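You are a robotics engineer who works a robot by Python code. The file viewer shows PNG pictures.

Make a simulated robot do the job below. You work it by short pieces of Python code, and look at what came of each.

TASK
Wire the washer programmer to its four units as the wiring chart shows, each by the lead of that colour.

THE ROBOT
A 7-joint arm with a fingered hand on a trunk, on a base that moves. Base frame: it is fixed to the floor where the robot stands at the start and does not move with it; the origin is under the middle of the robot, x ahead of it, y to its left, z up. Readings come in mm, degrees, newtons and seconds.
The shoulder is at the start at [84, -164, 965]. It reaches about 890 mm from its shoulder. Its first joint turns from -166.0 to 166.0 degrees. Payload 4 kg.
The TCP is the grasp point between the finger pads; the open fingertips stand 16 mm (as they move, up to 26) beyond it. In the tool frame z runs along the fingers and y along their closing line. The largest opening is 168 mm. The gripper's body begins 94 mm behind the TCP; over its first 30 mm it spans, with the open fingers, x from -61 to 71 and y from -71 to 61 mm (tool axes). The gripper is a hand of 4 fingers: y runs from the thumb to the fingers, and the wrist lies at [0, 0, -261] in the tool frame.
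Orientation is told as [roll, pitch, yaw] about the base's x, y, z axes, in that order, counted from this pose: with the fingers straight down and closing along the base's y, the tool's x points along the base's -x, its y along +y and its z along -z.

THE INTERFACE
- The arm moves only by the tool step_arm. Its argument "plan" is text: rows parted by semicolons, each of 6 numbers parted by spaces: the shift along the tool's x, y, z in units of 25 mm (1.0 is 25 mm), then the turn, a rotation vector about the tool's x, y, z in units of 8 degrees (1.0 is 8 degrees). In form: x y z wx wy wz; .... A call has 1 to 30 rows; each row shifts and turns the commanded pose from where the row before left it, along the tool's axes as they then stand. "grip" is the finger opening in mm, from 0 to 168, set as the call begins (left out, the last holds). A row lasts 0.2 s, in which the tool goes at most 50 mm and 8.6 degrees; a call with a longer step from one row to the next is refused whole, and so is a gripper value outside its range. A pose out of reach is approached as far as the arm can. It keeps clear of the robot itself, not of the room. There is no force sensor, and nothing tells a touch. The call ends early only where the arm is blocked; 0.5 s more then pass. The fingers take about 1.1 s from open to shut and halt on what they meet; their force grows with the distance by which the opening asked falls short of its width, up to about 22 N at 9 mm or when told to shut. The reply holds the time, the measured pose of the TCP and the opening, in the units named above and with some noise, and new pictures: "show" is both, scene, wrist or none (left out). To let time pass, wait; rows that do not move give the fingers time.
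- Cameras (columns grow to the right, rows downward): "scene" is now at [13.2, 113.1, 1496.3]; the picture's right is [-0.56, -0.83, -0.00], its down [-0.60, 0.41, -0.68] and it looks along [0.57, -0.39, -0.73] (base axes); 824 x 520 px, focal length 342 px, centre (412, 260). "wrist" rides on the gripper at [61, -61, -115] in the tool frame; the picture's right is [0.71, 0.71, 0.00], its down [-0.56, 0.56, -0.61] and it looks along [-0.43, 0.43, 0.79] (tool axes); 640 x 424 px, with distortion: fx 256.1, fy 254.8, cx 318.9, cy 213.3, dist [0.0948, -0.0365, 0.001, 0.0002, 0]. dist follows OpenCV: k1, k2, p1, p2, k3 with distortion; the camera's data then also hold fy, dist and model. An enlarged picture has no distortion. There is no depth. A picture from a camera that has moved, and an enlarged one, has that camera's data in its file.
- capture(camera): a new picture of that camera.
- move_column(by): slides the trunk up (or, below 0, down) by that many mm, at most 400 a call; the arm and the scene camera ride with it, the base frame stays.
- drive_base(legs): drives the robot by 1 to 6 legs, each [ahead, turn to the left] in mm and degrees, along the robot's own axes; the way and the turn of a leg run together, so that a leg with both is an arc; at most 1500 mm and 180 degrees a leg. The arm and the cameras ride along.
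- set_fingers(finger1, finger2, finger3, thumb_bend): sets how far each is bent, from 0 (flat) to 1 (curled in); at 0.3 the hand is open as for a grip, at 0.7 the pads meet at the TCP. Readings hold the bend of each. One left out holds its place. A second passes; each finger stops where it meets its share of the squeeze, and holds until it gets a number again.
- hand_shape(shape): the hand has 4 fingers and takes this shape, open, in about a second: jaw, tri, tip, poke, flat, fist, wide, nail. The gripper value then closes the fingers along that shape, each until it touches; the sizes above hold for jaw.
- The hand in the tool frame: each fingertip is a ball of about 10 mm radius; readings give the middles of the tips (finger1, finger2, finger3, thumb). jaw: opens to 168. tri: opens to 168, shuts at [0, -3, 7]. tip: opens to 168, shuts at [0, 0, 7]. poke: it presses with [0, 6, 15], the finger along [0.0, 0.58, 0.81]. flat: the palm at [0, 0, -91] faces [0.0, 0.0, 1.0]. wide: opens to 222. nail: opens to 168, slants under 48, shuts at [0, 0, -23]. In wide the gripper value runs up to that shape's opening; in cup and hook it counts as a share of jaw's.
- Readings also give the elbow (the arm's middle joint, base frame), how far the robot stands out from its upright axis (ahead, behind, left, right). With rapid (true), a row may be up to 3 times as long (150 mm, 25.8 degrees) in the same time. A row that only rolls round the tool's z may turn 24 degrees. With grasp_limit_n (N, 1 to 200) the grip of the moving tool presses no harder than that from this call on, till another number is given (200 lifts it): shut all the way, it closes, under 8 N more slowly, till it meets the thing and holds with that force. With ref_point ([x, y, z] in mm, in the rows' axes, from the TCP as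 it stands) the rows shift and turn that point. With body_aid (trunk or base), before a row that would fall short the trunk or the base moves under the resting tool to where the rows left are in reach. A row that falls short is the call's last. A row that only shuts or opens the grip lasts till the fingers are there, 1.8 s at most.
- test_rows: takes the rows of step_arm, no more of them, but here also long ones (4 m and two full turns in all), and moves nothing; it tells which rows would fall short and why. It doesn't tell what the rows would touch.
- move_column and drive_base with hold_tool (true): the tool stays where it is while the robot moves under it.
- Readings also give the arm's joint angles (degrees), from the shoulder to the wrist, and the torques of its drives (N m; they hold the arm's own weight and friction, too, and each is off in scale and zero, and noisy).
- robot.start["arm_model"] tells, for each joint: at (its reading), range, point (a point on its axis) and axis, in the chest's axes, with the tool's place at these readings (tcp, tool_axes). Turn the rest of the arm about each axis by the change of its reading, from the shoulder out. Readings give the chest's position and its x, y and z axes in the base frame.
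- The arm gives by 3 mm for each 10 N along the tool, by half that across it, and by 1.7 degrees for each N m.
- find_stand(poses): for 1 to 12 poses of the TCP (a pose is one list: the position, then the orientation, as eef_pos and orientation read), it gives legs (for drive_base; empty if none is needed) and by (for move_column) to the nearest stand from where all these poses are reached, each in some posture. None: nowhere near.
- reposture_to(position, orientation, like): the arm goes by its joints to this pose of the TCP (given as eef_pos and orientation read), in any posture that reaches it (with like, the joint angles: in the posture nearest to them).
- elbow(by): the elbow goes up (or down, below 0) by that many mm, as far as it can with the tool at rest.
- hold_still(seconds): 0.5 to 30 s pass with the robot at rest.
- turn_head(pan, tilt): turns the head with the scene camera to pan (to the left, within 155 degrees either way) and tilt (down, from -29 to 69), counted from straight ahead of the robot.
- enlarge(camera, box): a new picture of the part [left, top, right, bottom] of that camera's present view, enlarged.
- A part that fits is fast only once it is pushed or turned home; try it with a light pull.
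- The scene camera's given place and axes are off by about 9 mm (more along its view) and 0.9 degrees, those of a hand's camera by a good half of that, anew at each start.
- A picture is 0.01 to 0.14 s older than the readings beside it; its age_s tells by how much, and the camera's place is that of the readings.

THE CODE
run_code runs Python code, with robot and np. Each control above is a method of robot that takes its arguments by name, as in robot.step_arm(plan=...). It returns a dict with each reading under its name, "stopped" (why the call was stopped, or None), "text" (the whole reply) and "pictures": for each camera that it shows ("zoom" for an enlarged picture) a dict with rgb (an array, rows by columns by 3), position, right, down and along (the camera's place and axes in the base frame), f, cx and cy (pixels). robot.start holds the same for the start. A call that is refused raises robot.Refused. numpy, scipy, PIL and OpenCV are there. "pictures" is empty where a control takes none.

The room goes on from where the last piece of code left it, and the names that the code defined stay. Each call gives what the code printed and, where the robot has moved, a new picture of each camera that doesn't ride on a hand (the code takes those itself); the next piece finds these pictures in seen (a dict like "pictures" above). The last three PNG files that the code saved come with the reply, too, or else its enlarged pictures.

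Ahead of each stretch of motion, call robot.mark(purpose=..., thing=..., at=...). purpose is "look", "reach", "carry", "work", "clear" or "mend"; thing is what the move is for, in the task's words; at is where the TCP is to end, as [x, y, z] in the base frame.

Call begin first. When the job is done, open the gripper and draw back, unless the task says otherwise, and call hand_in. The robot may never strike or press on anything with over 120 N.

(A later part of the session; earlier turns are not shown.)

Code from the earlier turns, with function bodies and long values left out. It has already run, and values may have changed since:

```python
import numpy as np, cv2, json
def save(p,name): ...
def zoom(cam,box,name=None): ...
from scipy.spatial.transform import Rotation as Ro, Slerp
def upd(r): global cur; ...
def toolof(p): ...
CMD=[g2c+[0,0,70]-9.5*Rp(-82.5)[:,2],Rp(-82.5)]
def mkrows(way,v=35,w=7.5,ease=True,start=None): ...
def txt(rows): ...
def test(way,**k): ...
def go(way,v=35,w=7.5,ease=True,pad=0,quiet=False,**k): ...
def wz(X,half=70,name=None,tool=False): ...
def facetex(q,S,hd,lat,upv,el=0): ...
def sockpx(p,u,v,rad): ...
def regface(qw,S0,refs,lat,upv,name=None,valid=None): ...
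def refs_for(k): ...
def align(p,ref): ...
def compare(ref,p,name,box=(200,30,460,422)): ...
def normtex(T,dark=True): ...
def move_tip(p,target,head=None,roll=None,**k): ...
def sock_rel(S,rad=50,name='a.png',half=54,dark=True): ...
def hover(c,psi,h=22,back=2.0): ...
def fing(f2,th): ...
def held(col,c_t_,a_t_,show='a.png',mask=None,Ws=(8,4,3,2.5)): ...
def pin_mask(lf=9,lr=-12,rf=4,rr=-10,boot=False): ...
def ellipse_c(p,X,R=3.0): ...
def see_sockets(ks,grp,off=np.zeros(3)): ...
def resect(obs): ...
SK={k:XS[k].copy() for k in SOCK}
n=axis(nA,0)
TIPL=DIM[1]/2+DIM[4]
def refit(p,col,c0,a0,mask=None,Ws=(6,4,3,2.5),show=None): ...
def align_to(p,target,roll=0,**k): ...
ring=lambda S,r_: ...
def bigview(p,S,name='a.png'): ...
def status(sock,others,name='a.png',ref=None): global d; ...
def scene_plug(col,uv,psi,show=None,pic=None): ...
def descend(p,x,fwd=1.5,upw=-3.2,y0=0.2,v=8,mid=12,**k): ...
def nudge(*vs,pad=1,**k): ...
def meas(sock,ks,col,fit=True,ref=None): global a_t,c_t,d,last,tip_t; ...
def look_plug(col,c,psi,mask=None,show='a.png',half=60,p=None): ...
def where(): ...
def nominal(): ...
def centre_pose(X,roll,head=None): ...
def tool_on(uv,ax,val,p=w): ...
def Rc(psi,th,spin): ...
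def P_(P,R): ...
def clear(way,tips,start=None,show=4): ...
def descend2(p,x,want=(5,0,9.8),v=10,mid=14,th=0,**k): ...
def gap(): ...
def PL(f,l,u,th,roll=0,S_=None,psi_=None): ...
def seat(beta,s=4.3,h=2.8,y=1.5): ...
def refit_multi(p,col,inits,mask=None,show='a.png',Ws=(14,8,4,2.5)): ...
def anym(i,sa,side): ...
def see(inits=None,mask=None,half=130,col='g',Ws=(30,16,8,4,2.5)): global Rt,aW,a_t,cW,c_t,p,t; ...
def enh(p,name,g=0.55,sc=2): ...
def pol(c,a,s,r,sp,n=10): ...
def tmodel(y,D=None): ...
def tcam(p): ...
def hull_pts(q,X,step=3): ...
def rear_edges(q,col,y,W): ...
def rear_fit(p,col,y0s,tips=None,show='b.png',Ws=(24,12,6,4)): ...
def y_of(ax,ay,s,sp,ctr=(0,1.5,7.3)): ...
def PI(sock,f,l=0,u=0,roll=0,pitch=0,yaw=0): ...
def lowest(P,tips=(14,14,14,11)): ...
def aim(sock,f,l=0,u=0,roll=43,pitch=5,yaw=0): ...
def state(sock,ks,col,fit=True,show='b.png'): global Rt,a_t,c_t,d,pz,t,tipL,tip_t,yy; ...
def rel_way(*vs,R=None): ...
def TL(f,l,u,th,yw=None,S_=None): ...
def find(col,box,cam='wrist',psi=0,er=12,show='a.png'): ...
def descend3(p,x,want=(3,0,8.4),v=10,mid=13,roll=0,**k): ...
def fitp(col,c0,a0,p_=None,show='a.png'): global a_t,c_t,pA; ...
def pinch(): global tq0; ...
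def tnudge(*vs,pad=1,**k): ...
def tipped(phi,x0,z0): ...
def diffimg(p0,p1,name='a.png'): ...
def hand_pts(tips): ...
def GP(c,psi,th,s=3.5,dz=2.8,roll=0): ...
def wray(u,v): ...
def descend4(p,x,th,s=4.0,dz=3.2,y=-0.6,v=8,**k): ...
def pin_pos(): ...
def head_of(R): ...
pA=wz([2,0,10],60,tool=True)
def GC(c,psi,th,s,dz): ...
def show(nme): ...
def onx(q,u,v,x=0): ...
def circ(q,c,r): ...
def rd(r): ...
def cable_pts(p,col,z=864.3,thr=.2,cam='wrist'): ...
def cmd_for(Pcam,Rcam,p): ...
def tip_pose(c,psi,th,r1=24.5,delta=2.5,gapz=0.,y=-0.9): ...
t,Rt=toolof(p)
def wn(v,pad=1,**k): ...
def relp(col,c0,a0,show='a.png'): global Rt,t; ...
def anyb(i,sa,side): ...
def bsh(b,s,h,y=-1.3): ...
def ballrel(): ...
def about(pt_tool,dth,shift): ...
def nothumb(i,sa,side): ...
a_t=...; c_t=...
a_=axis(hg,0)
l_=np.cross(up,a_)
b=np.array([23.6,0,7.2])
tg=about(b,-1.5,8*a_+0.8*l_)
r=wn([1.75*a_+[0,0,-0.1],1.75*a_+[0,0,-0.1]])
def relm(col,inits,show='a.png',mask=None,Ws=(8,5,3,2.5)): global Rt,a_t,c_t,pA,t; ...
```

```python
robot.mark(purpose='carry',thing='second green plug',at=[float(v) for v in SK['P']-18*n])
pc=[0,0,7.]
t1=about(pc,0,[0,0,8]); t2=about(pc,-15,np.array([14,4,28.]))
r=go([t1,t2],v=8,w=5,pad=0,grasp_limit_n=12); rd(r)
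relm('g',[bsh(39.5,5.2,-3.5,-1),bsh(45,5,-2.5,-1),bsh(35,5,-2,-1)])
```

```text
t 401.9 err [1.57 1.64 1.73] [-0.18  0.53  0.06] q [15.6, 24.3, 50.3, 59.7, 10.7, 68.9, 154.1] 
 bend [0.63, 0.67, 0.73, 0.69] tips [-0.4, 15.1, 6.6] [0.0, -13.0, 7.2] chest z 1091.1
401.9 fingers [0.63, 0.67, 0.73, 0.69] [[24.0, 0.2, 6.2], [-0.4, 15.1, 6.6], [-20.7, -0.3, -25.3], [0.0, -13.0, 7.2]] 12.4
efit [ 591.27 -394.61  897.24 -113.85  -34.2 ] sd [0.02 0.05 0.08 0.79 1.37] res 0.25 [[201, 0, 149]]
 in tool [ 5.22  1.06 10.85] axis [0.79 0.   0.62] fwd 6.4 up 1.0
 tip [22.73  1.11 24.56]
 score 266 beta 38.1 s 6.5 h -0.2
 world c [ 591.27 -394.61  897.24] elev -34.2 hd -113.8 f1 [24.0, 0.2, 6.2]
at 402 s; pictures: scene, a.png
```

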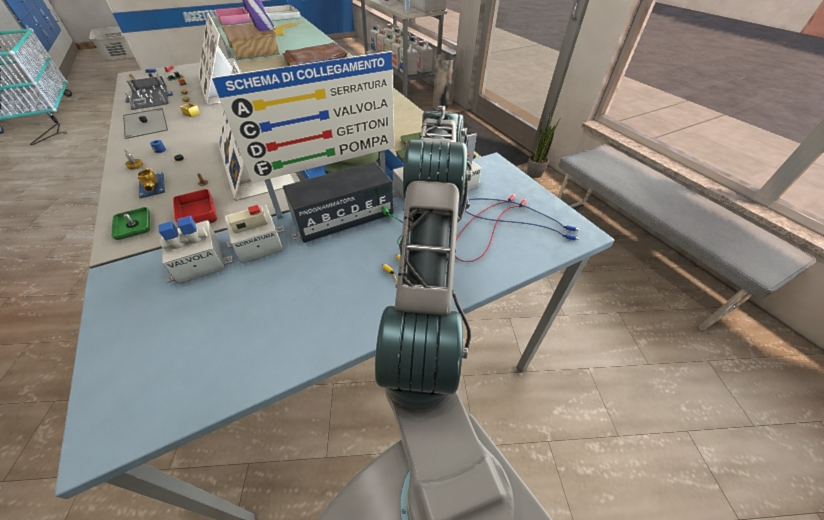

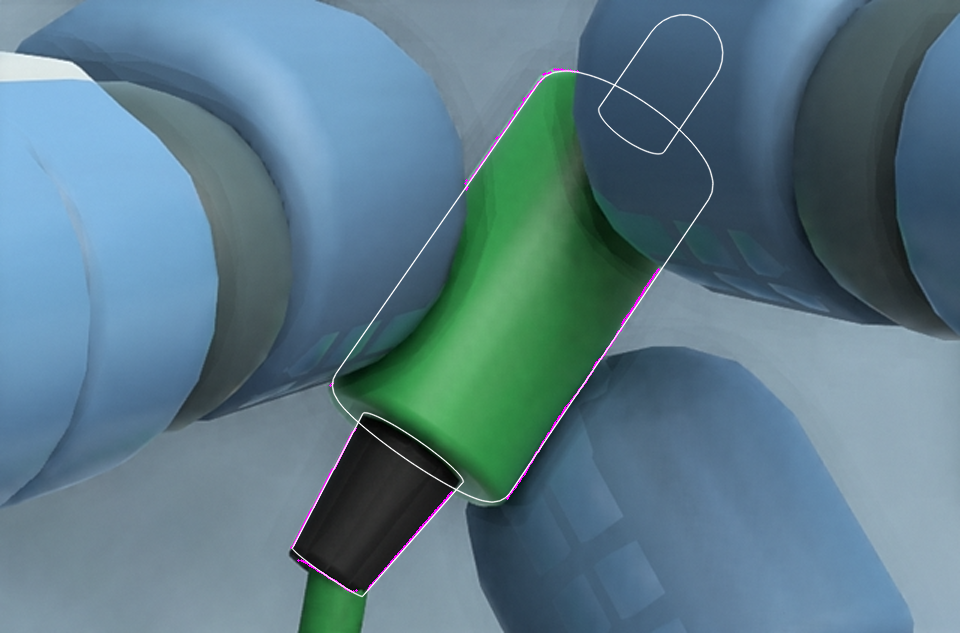

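```python
r=upd(robot.set_fingers(finger3=0.45)); rd(r)
for i in range(8):
    if r['fingertips'][2][2]>2.5: break
    r=upd(robot.hold_still(seconds=0.7)); rd(r)
w=zoom('wrist',[200,120,440,380],'b.png')
relm('g',[(c_t,a_t)])
```

```text
402.8 fingers [0.63, 0.67, 0.69, 0.69] [[24.5, 0.2, 5.4], [-0.4, 15.1, 6.6], [-26.5, 0.0, -19.8], [0.0, -13.0, 7.2]] 13.2
403.9 fingers [0.63, 0.67, 0.68, 0.69] [[24.5, 0.2, 5.4], [-0.4, 15.1, 6.6], [-25.6, -0.6, -19.0], [0.0, -13.0, 7.2]] 13.3
404.9 fingers [0.63, 0.67, 0.68, 0.69] [[24.5, 0.2, 5.4], [-0.4, 15.1, 6.6], [-25.6, -0.6, -19.0], [0.0, -13.0, 7.2]] 13.3
406.0 fingers [0.63, 0.67, 0.68, 0.69] [[24.9, -0.7, 7.4], [-0.4, 15.1, 6.6], [-25.6, -0.6, -19.0], [0.0, -13.0, 7.2]] 13.4
407.0 fingers [0.63, 0.67, 0.68, 0.69] [[24.9, -0.7, 7.4], [-0.4, 15.1, 6.6], [-25.6, -0.6, -19.0], [0.0, -13.0, 7.2]] 13.4
408.0 fingers [0.63, 0.67, 0.68, 0.69] [[24.9, -0.7, 7.4], [-0.4, 15.1, 6.6], [-25.6, -0.6, -19.0], [0.0, -13.0, 7.2]] 13.4
409.1 fingers [0.63, 0.67, 0.68, 0.69] [[24.9, -0.7, 7.4], [-0.4, 15.1, 6.6], [-25.6, -0.6, -19.0], [0.0, -13.0, 7.2]] 13.4
410.1 fingers [0.63, 0.67, 0.68, 0.69] [[24.9, -0.7, 7.4], [-0.4, 15.1, 6.6], [-25.6, -0.6, -19.0], [0.0, -13.0, 7.2]] 13.4
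411.1 fingers [0.63, 0.67, 0.68, 0.69] [[24.9, -0.7, 7.4], [-0.4, 15.1, 6.6], [-25.6, -0.6, -19.0], [0.0, -13.0, 7.2]] 13.4
efit [ 590.8  -394.68  896.31 -113.08  -30.2 ] sd [0.03 0.05 0.09 0.5  0.93] res 0.2 [[227, 0, 124]]
 in tool [ 4.94  1.38 11.64] axis [ 0.83 -0.01  0.56] fwd 6.8 up 0.2
 tip [23.36  1.18 24.07]
 score 262 beta 34.0 s 6.7 h 1.1
 world c [ 590.8  -394.68  896.31] elev -30.2 hd -113.1 f1 [24.9, -0.7, 7.4]
at 413 s; pictures: scene, b.png, a.png
```

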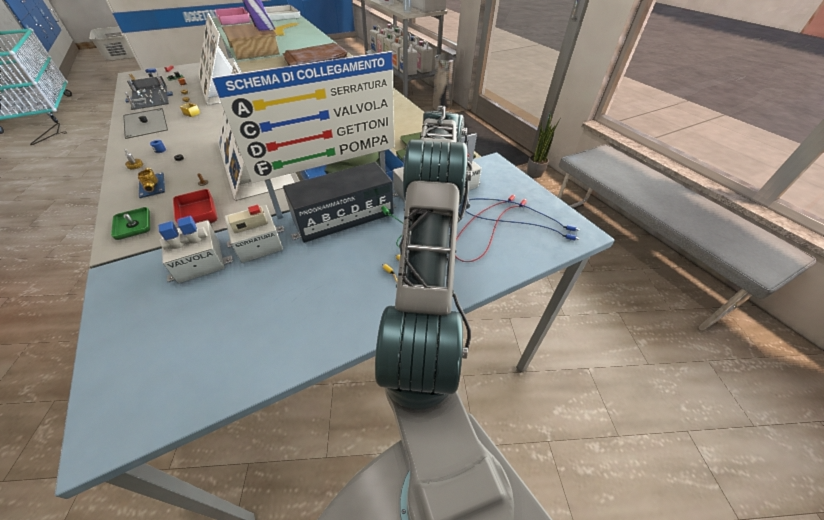

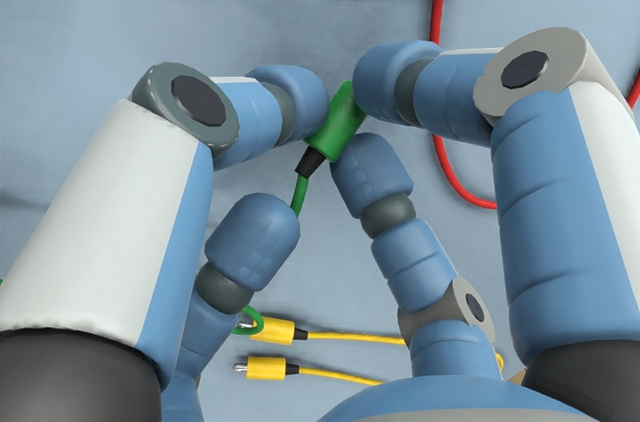

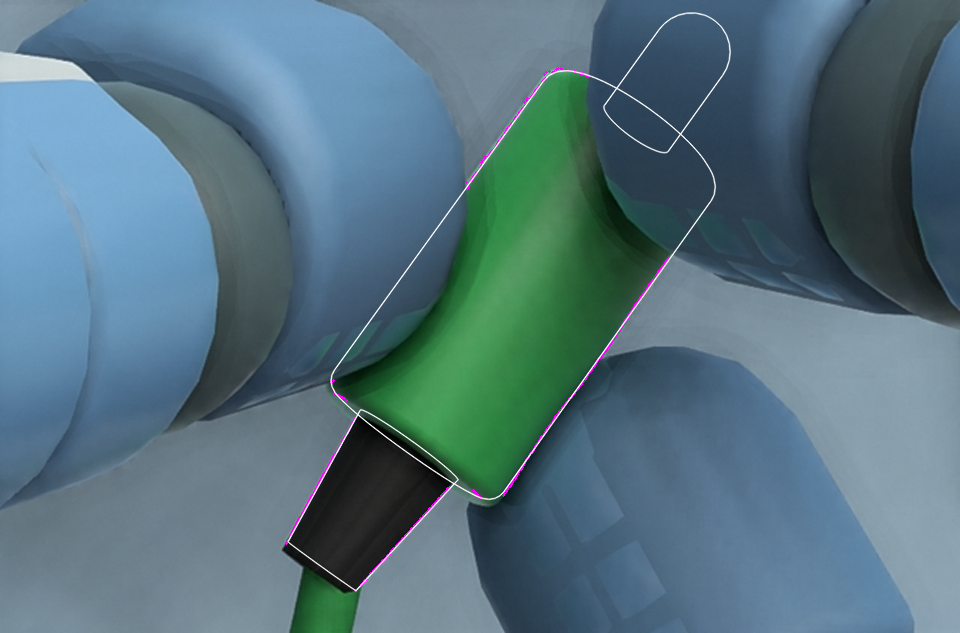

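```python
for i in range(2):
    r=upd(robot.set_fingers(finger3=0.45)); rd(r)
w=zoom('wrist',[200,120,440,380],'b.png')
relm('g',[(c_t,a_t)])
```

```text
417.0 fingers [0.62, 0.67, 0.65, 0.69] [[26.1, 0.1, 6.7], [-0.4, 15.1, 6.6], [-29.1, 0.2, -15.2], [0.0, -13.0, 7.2]] 14.1
418.2 fingers [0.62, 0.67, 0.62, 0.69] [[27.2, -0.1, 6.1], [-0.4, 15.1, 6.6], [-32.1, 0.1, -10.7], [0.0, -13.0, 7.2]] 15.0
efit [ 591.03 -395.09  897.   -110.77  -23.2 ] sd [0.03 0.05 0.08 0.19 0.38] res 0.34 [[264, 0, 126]]
 in tool [ 5.26  1.02 10.97] axis [ 0.89 -0.05  0.45] fwd 6.5 up 0.9
 tip [25.05 -0.01 21.07]
 score 268 beta 27.0 s 6.5 h 1.1
 world c [ 591.03 -395.09  897.  ] elev -23.2 hd -110.8 f1 [27.2, -0.1, 6.1]
at 419 s; pictures: scene, b.png, a.png
```

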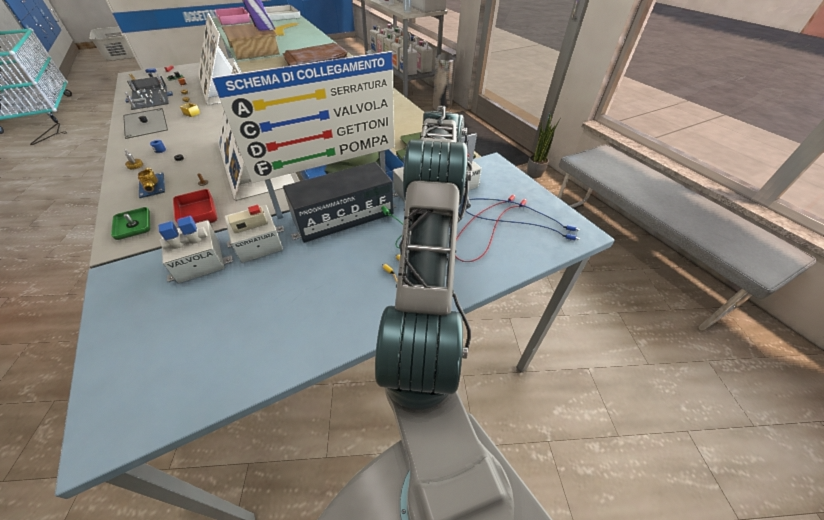

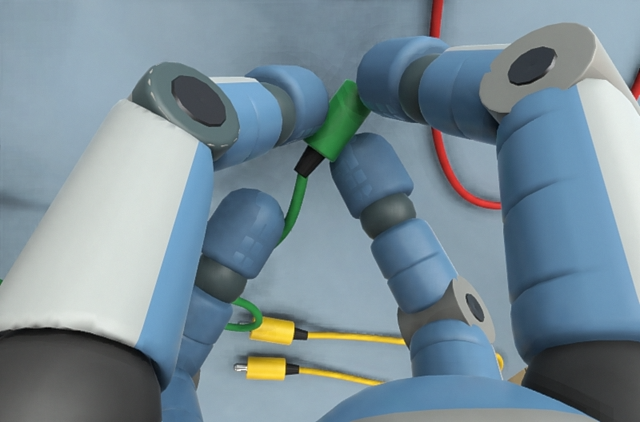

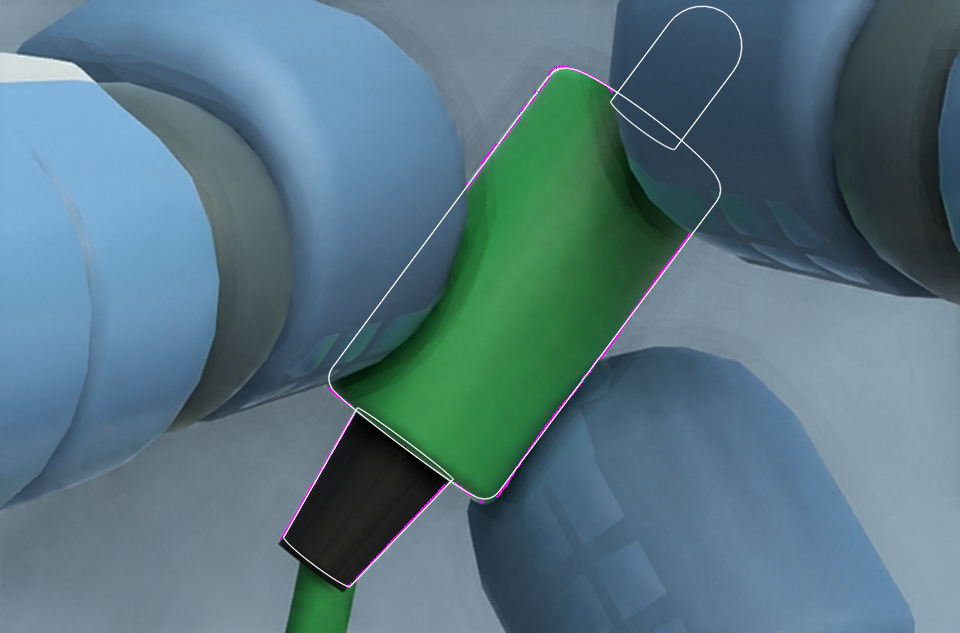

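```python
r=upd(robot.set_fingers(finger1=0.66)); rd(r)
w=zoom('wrist',[200,120,440,380],'b.png')
relm('g',[bsh(b_,6,h_,0.8) for b_,h_ in [(35,1),(45,1),(55,1),(55,3),(27,2)]])
```

```text
419.5 fingers [0.62, 0.67, 0.58, 0.69] [[25.1, 0.0, 7.6], [-0.4, 15.1, 6.6], [-37.8, 0.2, -6.1], [0.0, -13.0, 7.2]] 13.3
efit [ 591.38 -394.73  896.7  -108.71  -24.89] sd [0.03 0.05 0.08 0.32 0.71] res 0.37 [[209, 0, 132]]
 in tool [ 4.78  0.83 11.13] axis [ 0.87 -0.08  0.48] fwd 6.3 up 0.5
 tip [24.21 -0.91 21.8 ]
 score 241 beta 28.8 s 6.2 h 1.3
 world c [ 591.38 -394.73  896.7 ] elev -24.9 hd -108.7 f1 [25.1, 0.0, 7.6]
at 422 s; pictures: scene, b.png, a.png
```

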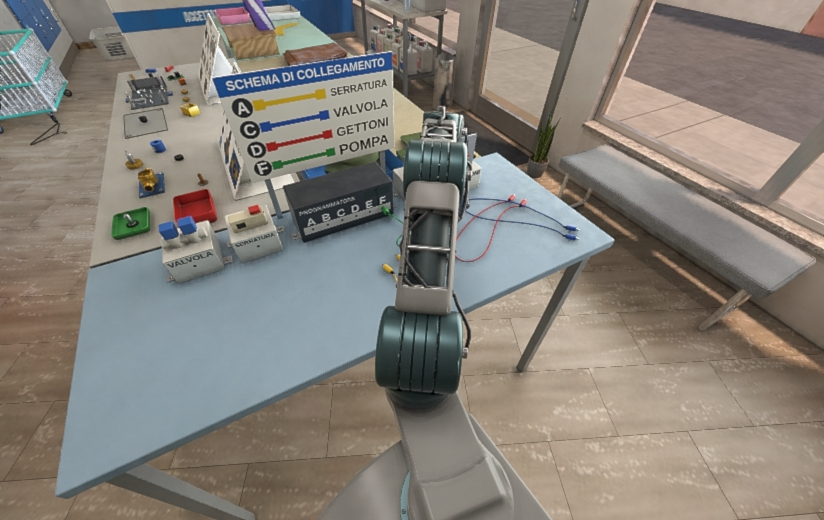

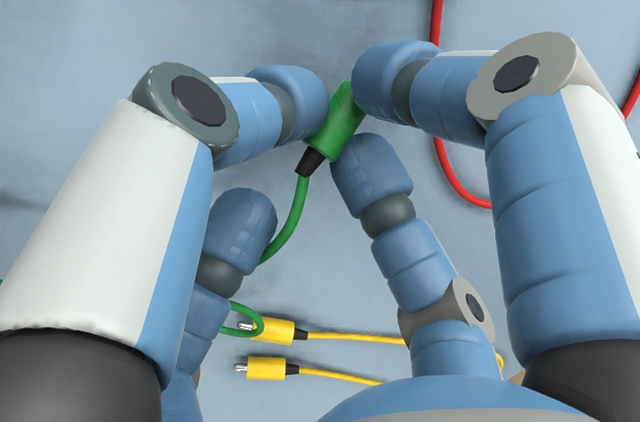

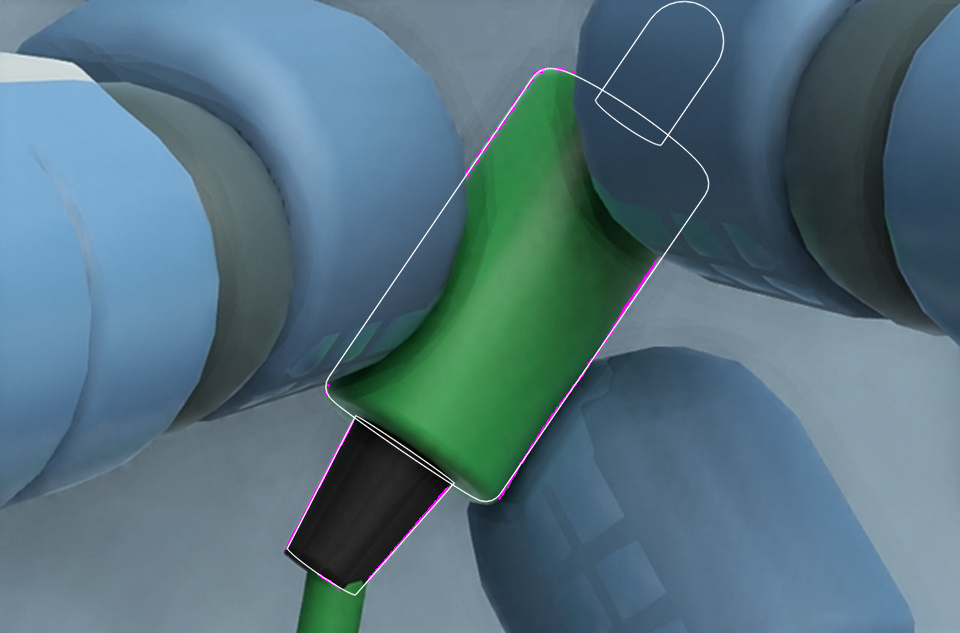

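```python
for i in range(4):
    r=upd(robot.set_fingers(finger3=0.45)); rd(r)
    if r['fingertips'][2][2]>3.5: break
w=zoom('wrist',[200,120,440,380],'b.png')
relm('g',[bsh(b_,6,h_,0.8) for b_,h_ in [(35,1),(28,1),(20,1),(27,2)]])
```

```text
425.4 fingers [0.64, 0.67, 0.55, 0.69] [[21.0, -0.3, 9.0], [-0.4, 15.1, 6.6], [-42.9, -0.1, -1.4], [0.0, -13.0, 7.2]] 9.9
426.6 fingers [0.66, 0.67, 0.52, 0.69] [[17.7, 0.8, 6.6], [-0.4, 15.1, 6.6], [-48.0, 0.1, 0.2], [0.0, -13.0, 7.2]] 7.1
427.8 fingers [0.65, 0.67, 0.5, 0.69] [[19.9, -0.1, 7.7], [-0.4, 15.1, 6.6], [-52.3, 0.5, 3.5], [0.0, -13.0, 7.2]] 9.0
429.0 fingers [0.66, 0.67, 0.47, 0.69] [[17.1, 0.1, 7.1], [-0.4, 15.1, 6.6], [-57.3, 0.3, 5.4], [0.0, -13.0, 7.2]] 6.7
efit [ 592.03 -391.74  894.57 -124.31  -55.83] sd [0.06 0.13 0.2  0.61 0.5 ] res 0.34 [[119, 0, 107]]
 in tool [ 1.65  1.42 13.06] axis [0.5  0.1  0.86] fwd 5.5 up -3.1
 tip [12.66  3.67 32.24]
 score 143 beta 60.1 s 6.1 h 1.6
 world c [ 592.03 -391.74  894.57] elev -55.8 hd -124.3 f1 [17.1, 0.1, 7.1]
at 431 s; pictures: scene, b.png, a.png
```

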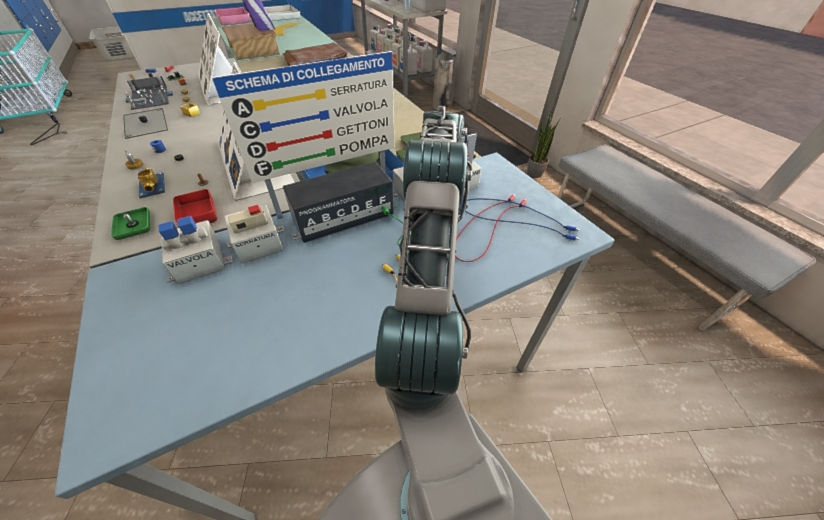

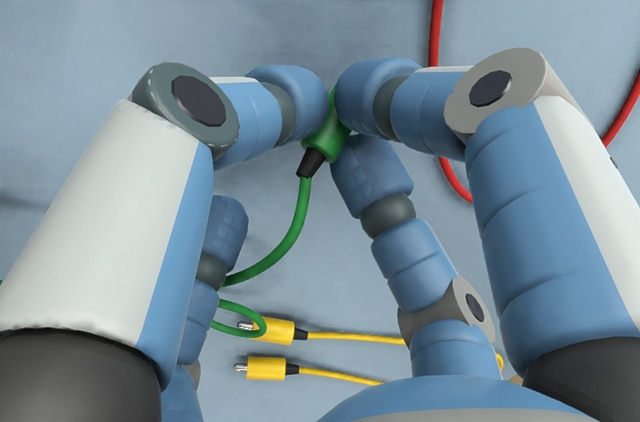

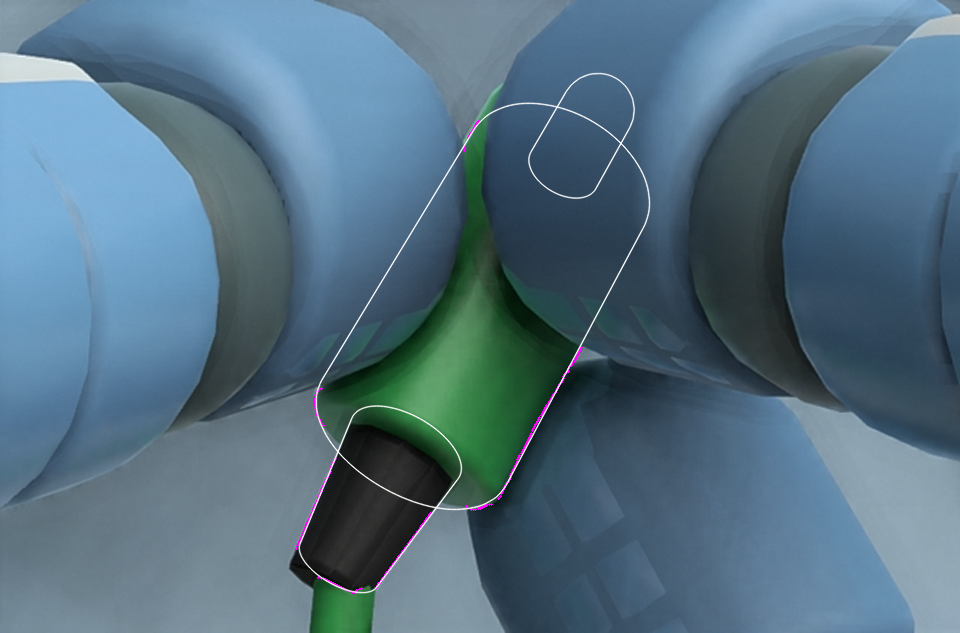

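```python
for i in range(4):
    r=upd(robot.set_fingers(finger3=0.66)); rd(r)
    if r['fingertips'][2][0]>-22: break
w=zoom('wrist',[250,150,390,300],'b.png')
pz=wz([0,0,-4],28,tool=True); save(pz,'a.png')
```

```text
434.8 fingers [0.65, 0.67, 0.5, 0.69] [[18.0, -0.4, 6.6], [-0.4, 15.1, 6.6], [-51.6, 0.2, 8.2], [0.0, -13.0, 7.2]] 7.8
435.7 fingers [0.65, 0.67, 0.53, 0.69] [[18.0, -0.4, 6.6], [-0.4, 15.1, 6.6], [-43.8, 0.3, 9.1], [0.0, -13.0, 7.2]] 7.8
436.6 fingers [0.65, 0.67, 0.58, 0.69] [[18.0, -0.4, 6.6], [-0.4, 15.1, 6.6], [-32.3, -0.8, 10.5], [0.0, -13.0, 7.2]] 7.8
437.5 fingers [0.66, 0.67, 0.64, 0.69] [[18.0, -0.4, 6.6], [-0.4, 15.1, 6.6], [-20.7, -0.3, 6.7], [0.0, -13.0, 7.2]] 7.7
at 438 s; pictures: scene, b.png, a.png
```

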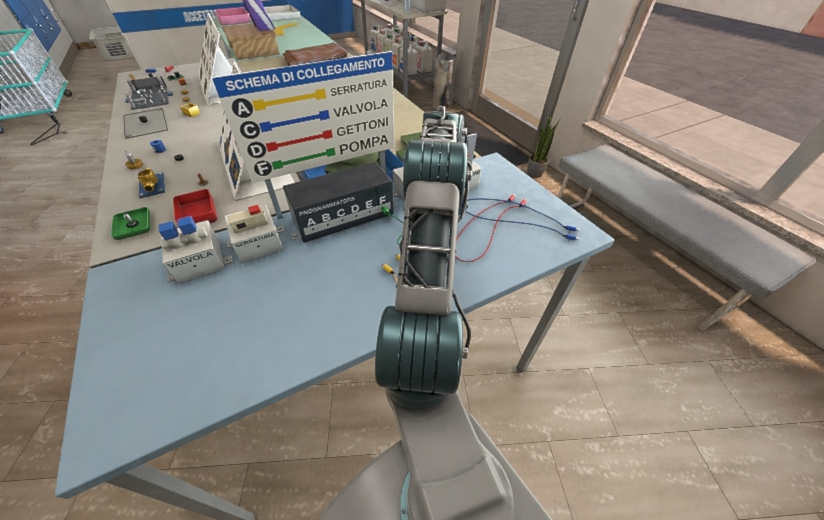

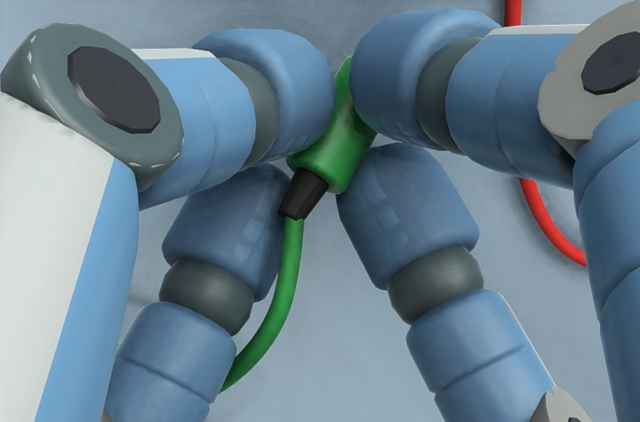

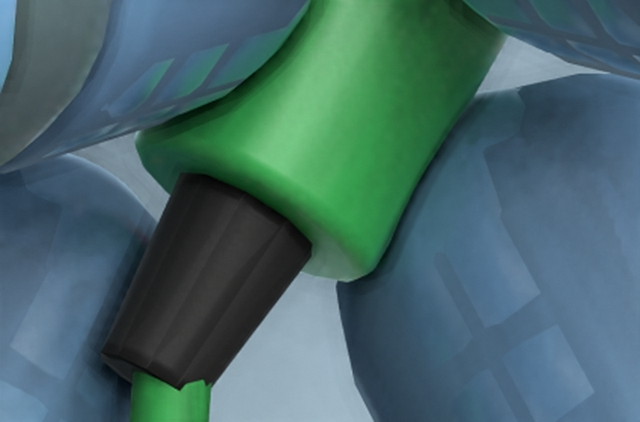

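```python
for i in range(2):
    r=upd(robot.set_fingers(finger3=0.68,finger1=0.675)); rd(r)
w=zoom('wrist',[250,150,390,300],'b.png')
pz=wz([0,0,-4],28,tool=True); save(pz,'a.png')
```

```text
438.4 fingers [0.67, 0.67, 0.65, 0.69] [[15.5, -0.5, 7.5], [-0.4, 15.1, 6.6], [-19.3, -0.4, 9.2], [0.0, -13.0, 7.2]] 5.7
439.3 fingers [0.66, 0.67, 0.65, 0.69] [[15.5, -0.5, 7.5], [-0.4, 15.1, 6.6], [-18.7, 0.0, 8.4], [0.0, -13.0, 7.2]] 5.7
at 439 s; pictures: scene, b.png, a.png
```

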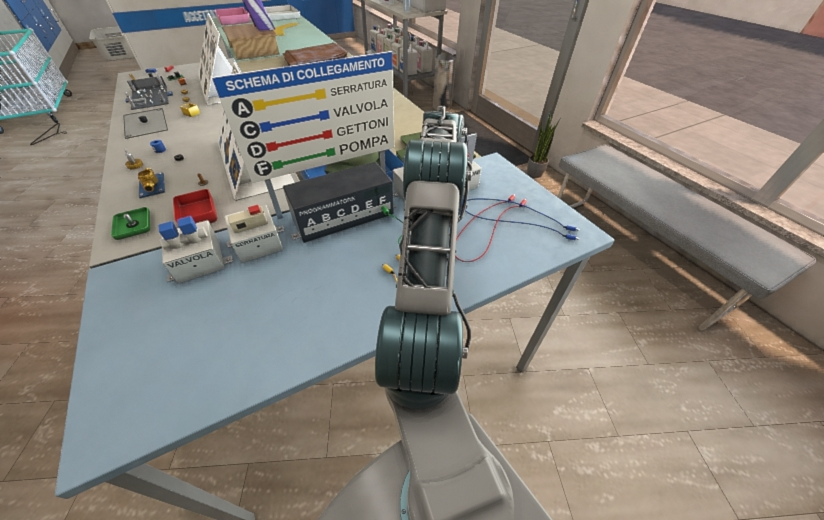

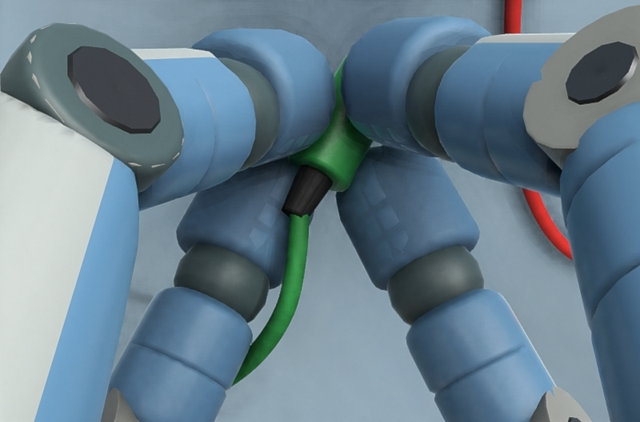

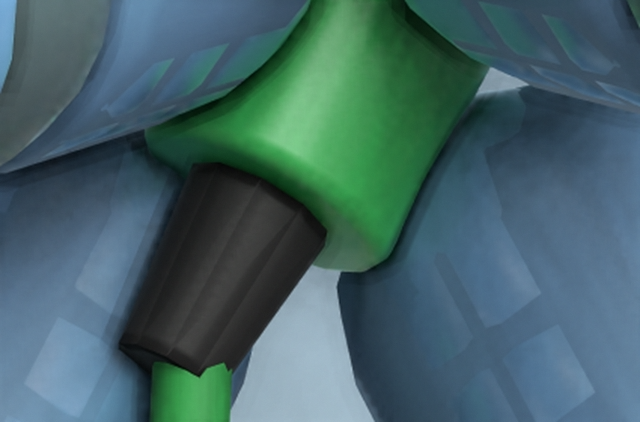

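```python
r=wn([[0,0,3.]],pad=0,grasp_limit_n=200); rd(r)
r=upd(robot.set_fingers(finger3=0.72,finger1=0.72)); rd(r)
w=zoom('wrist',[250,150,390,300],'b.png')
pz=wz([0,0,-4],28,tool=True)
yy,c_t,a_t=rear_fit(pz,'g',[y_of(ax,0,s,sp,ctr=(0,1,7.3)) for ax in (0.55,0.3) for s in (5,7) for sp in (0,0.31)],show='a.png')
```

```text
t 440.0 None err [1.53 1.6  0.93] tips [-0.4, 15.1, 6.6] [0.0, -13.0, 7.2] dq [ 0.   -0.23 -1.41 -1.3  -0.08  0.14 -0.03]
440.0 fingers [0.67, 0.67, 0.66, 0.69] [[17.1, 0.2, 5.7], [-0.4, 15.1, 6.6], [-16.4, 0.7, 7.8], [0.0, -13.0, 7.2]] 6.5
440.9 fingers [0.66, 0.67, 0.66, 0.69] [[14.4, -0.1, 8.7], [-0.4, 15.1, 6.6], [-16.9, 0.1, 9.1], [0.0, -13.0, 7.2]] 4.9
rear fit 188 / 239 c [ 3.22  1.02 15.04] a [0.56 0.   0.83] sigma 34.1 tip [15.67  1.09 33.45] axis at chuck [-1.6  1.   7.9] ctr [-1.25  1.05  7.9 ] s 8.6
at 443 s; pictures: scene, b.png, a.png
```

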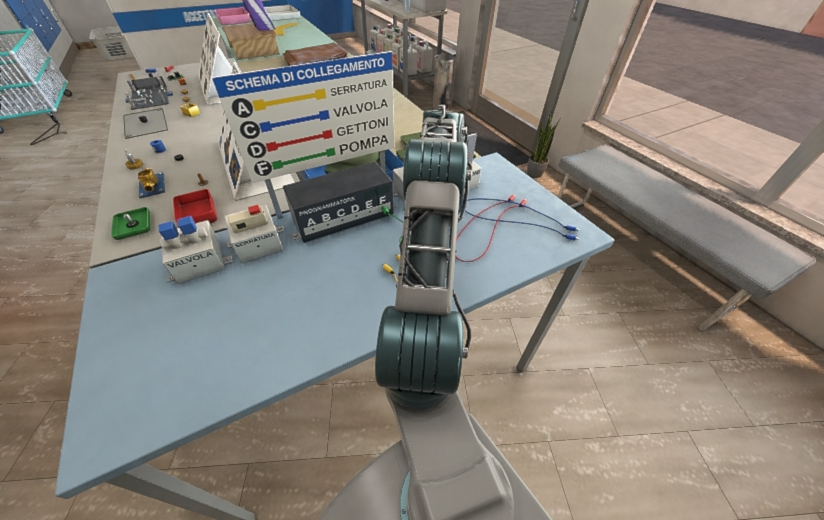

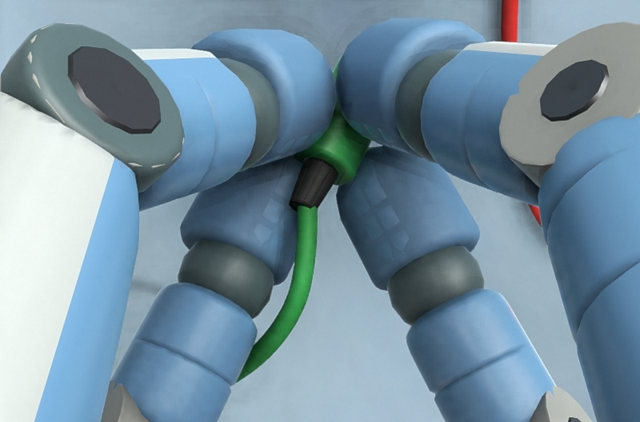

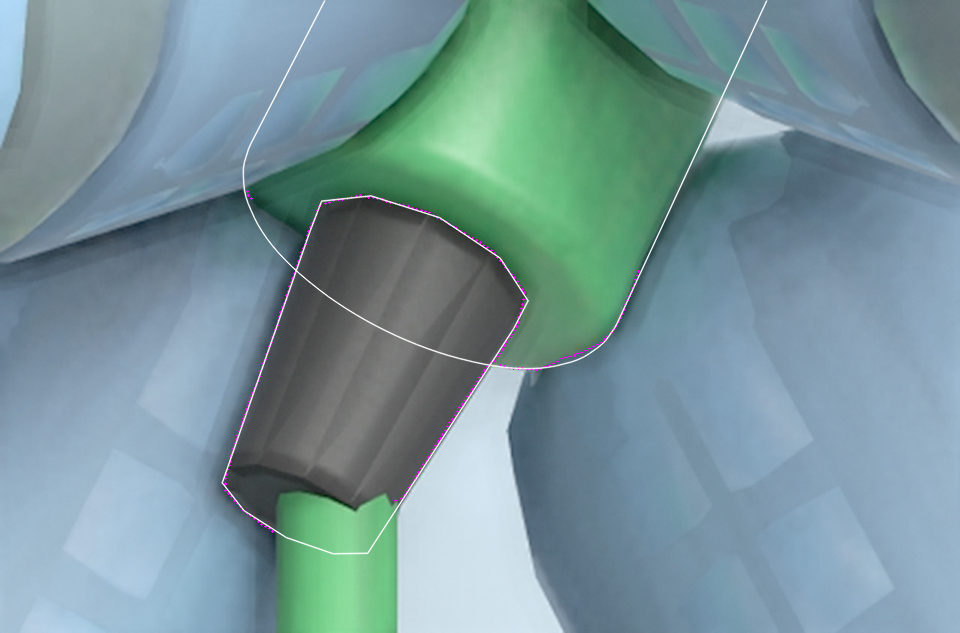

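```python
r=upd(robot.hold_still(seconds=1.0)); rd(r)
pz=wz([0,0,-4],28,tool=True)
yy,c_t,a_t=rear_fit(pz,'g',[yy,y_of(0.4,0,8,yy[5],ctr=(-1,1,7.9))],show='a.png'); tip_t=c_t+TIPL*a_t
```

```text
446.9 fingers [0.66, 0.67, 0.66, 0.69] [[14.4, -0.1, 8.7], [-0.4, 15.1, 6.6], [-16.9, 0.1, 9.1], [0.0, -13.0, 7.2]] 4.9
rear fit 185 / 233 c [ 3.17  1.14 15.35] a [0.55 0.01 0.84] sigma 33.4 tip [15.39  1.29 33.92] axis at chuck [-1.74  1.08  7.9 ] ctr [-1.25  1.05  7.9 ] s 8.9
at 448 s; pictures: scene, a.png
```

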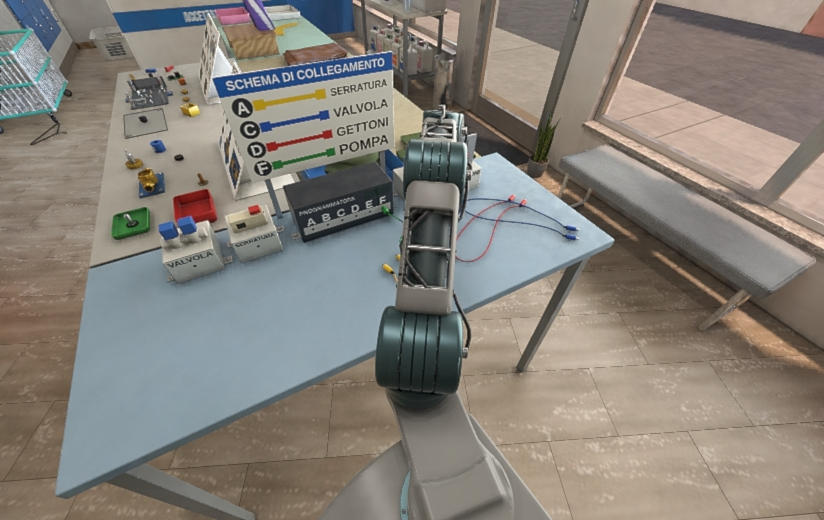

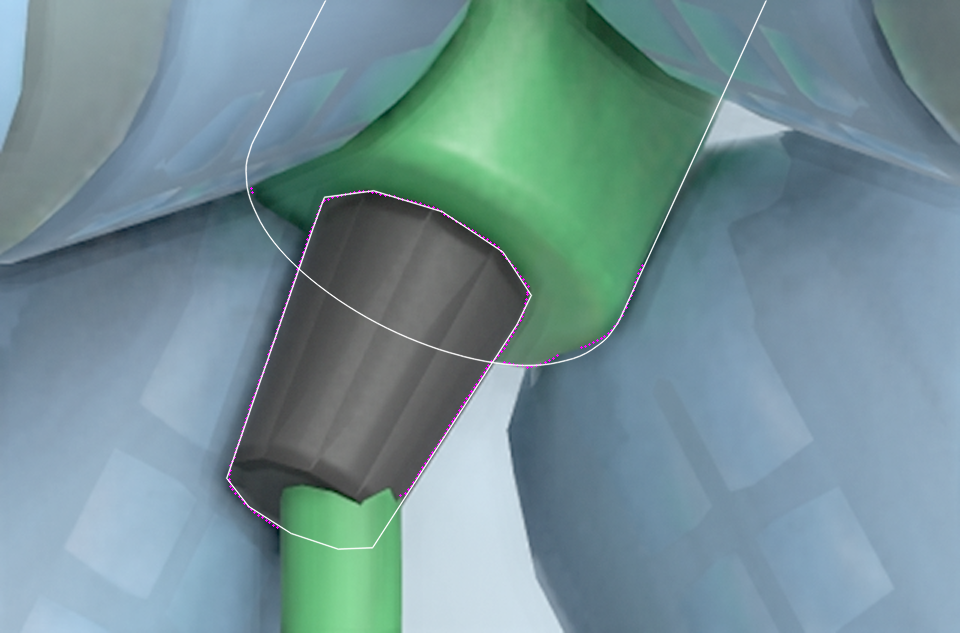

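```python
T=PI('P',-16,0,2,roll=0,pitch=0); print(T[0],'lean',np.degrees(np.arccos(-T[1][2,2])),lowest(T))
mid=(0.5*(CMD[0]+T[0])+[-12,0,16], Slerp([0,1],Ro.from_matrix([CMD[1],T[1]]))(0.62).as_matrix())
way=[mid,T]; test(way,v=20,w=7.5); clear(way,[14,14,15,14])
clear([PI('P',10,0,0)],[14,14,15,14],start=T)
print(robot.test_rows(plan=txt(mkrows([mid,T,PI('P',16,0,0)],v=20,w=7.5)[0]))['text'])
```

```text
[ 672.79 -417.06  908.71] lean 56.647180572408985 {'f2': 33.8, 'f3': 14.5, 'th': 33.9, 'wrist': 79.9}
17 rows: every row is in reach
fingertips at the last pose, as now bent (base frame): [[689.0, -418.0, 918.0], [678.0, -433.0, 907.0], [672.0, -417.0, 891.0], [681.0, -405.0, 906.0]]
clear: [(14.0, 'table', 'f3', 1.0), (19.0, 'table', 'f3tip', 1.0), (29.8, 'P', 'f1tip', 1.0), (35.4, 'P', 'f1', 1.0)]
clear: [(3.8, 'P', 'f1tip', 1.0), (9.4, 'P', 'f1', 1.0), (12.0, 'table', 'f3', 1.0), (13.9, 'inlet', 'f1', 1.0)]
every row is in reach
fingertips at the last pose, as now bent (base frame): [[721.0, -421.0, 916.0], [710.0, -436.0, 905.0], [703.0, -420.0, 889.0], [713.0, -408.0, 904.0]]
at 452 s; pictures: scene
```

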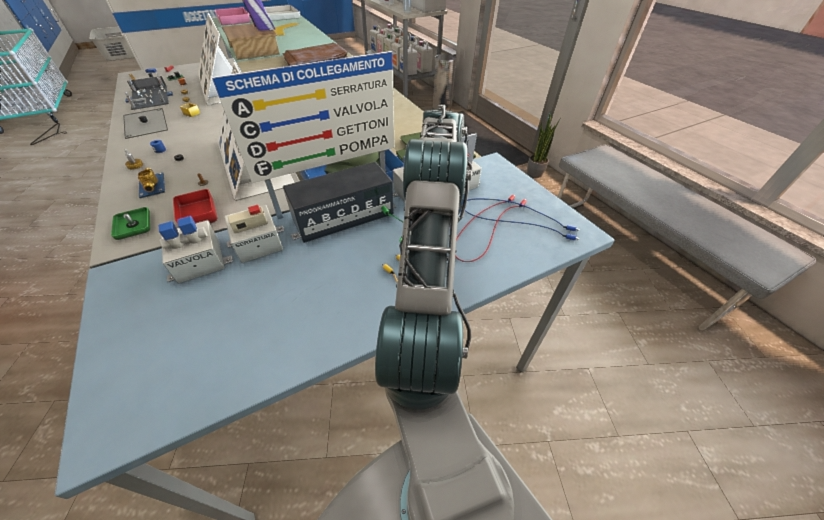

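```python
T=PI('P',-22,0,2,roll=0,pitch=0)
mid=(0.5*(CMD[0]+T[0])+[-12,0,14], Slerp([0,1],Ro.from_matrix([CMD[1],T[1]]))(0.62).as_matrix())
r=go([mid,T],v=20,w=7.5,pad=1); rd(r)
w=robot.capture(camera='wrist')['pictures']['wrist']; save(w,'w.png')
pz=wz([0,0,-4],28,tool=True)
yy,c_t,a_t=rear_fit(pz,'g',[yy,y_of(0.4,0,9.5,yy[5],ctr=(-1,1,7.9))],show='a.png'); tip_t=c_t+TIPL*a_t
pS=wz(SK['P'],54,'b.png')
```

```text
t 458.8 err [ 2.98 -0.82  1.29] [-0.24  0.27  0.06] q [23.5, 38.7, 47.1, 95.3, -44.0, -1.5, 48.7] 
 bend [0.67, 0.67, 0.66, 0.69] tips [-0.4, 15.1, 6.6] [0.0, -13.0, 7.2] chest z 1091.1
458.8 fingers [0.67, 0.67, 0.66, 0.69] [[14.4, -0.1, 8.7], [-0.4, 15.1, 6.6], [-16.3, 0.0, 7.7], [0.0, -13.0, 7.2]] 4.9
rear fit 139 / 189 c [ 3.28  1.45 16.34] a [0.54 0.   0.84] sigma 33.0 tip [15.38  1.49 34.99] axis at chuck [-2.43  1.43  7.55] ctr [-0.95  1.05  7.55] s 10.5
at 459 s; pictures: scene, w.png, a.png, b.png
```

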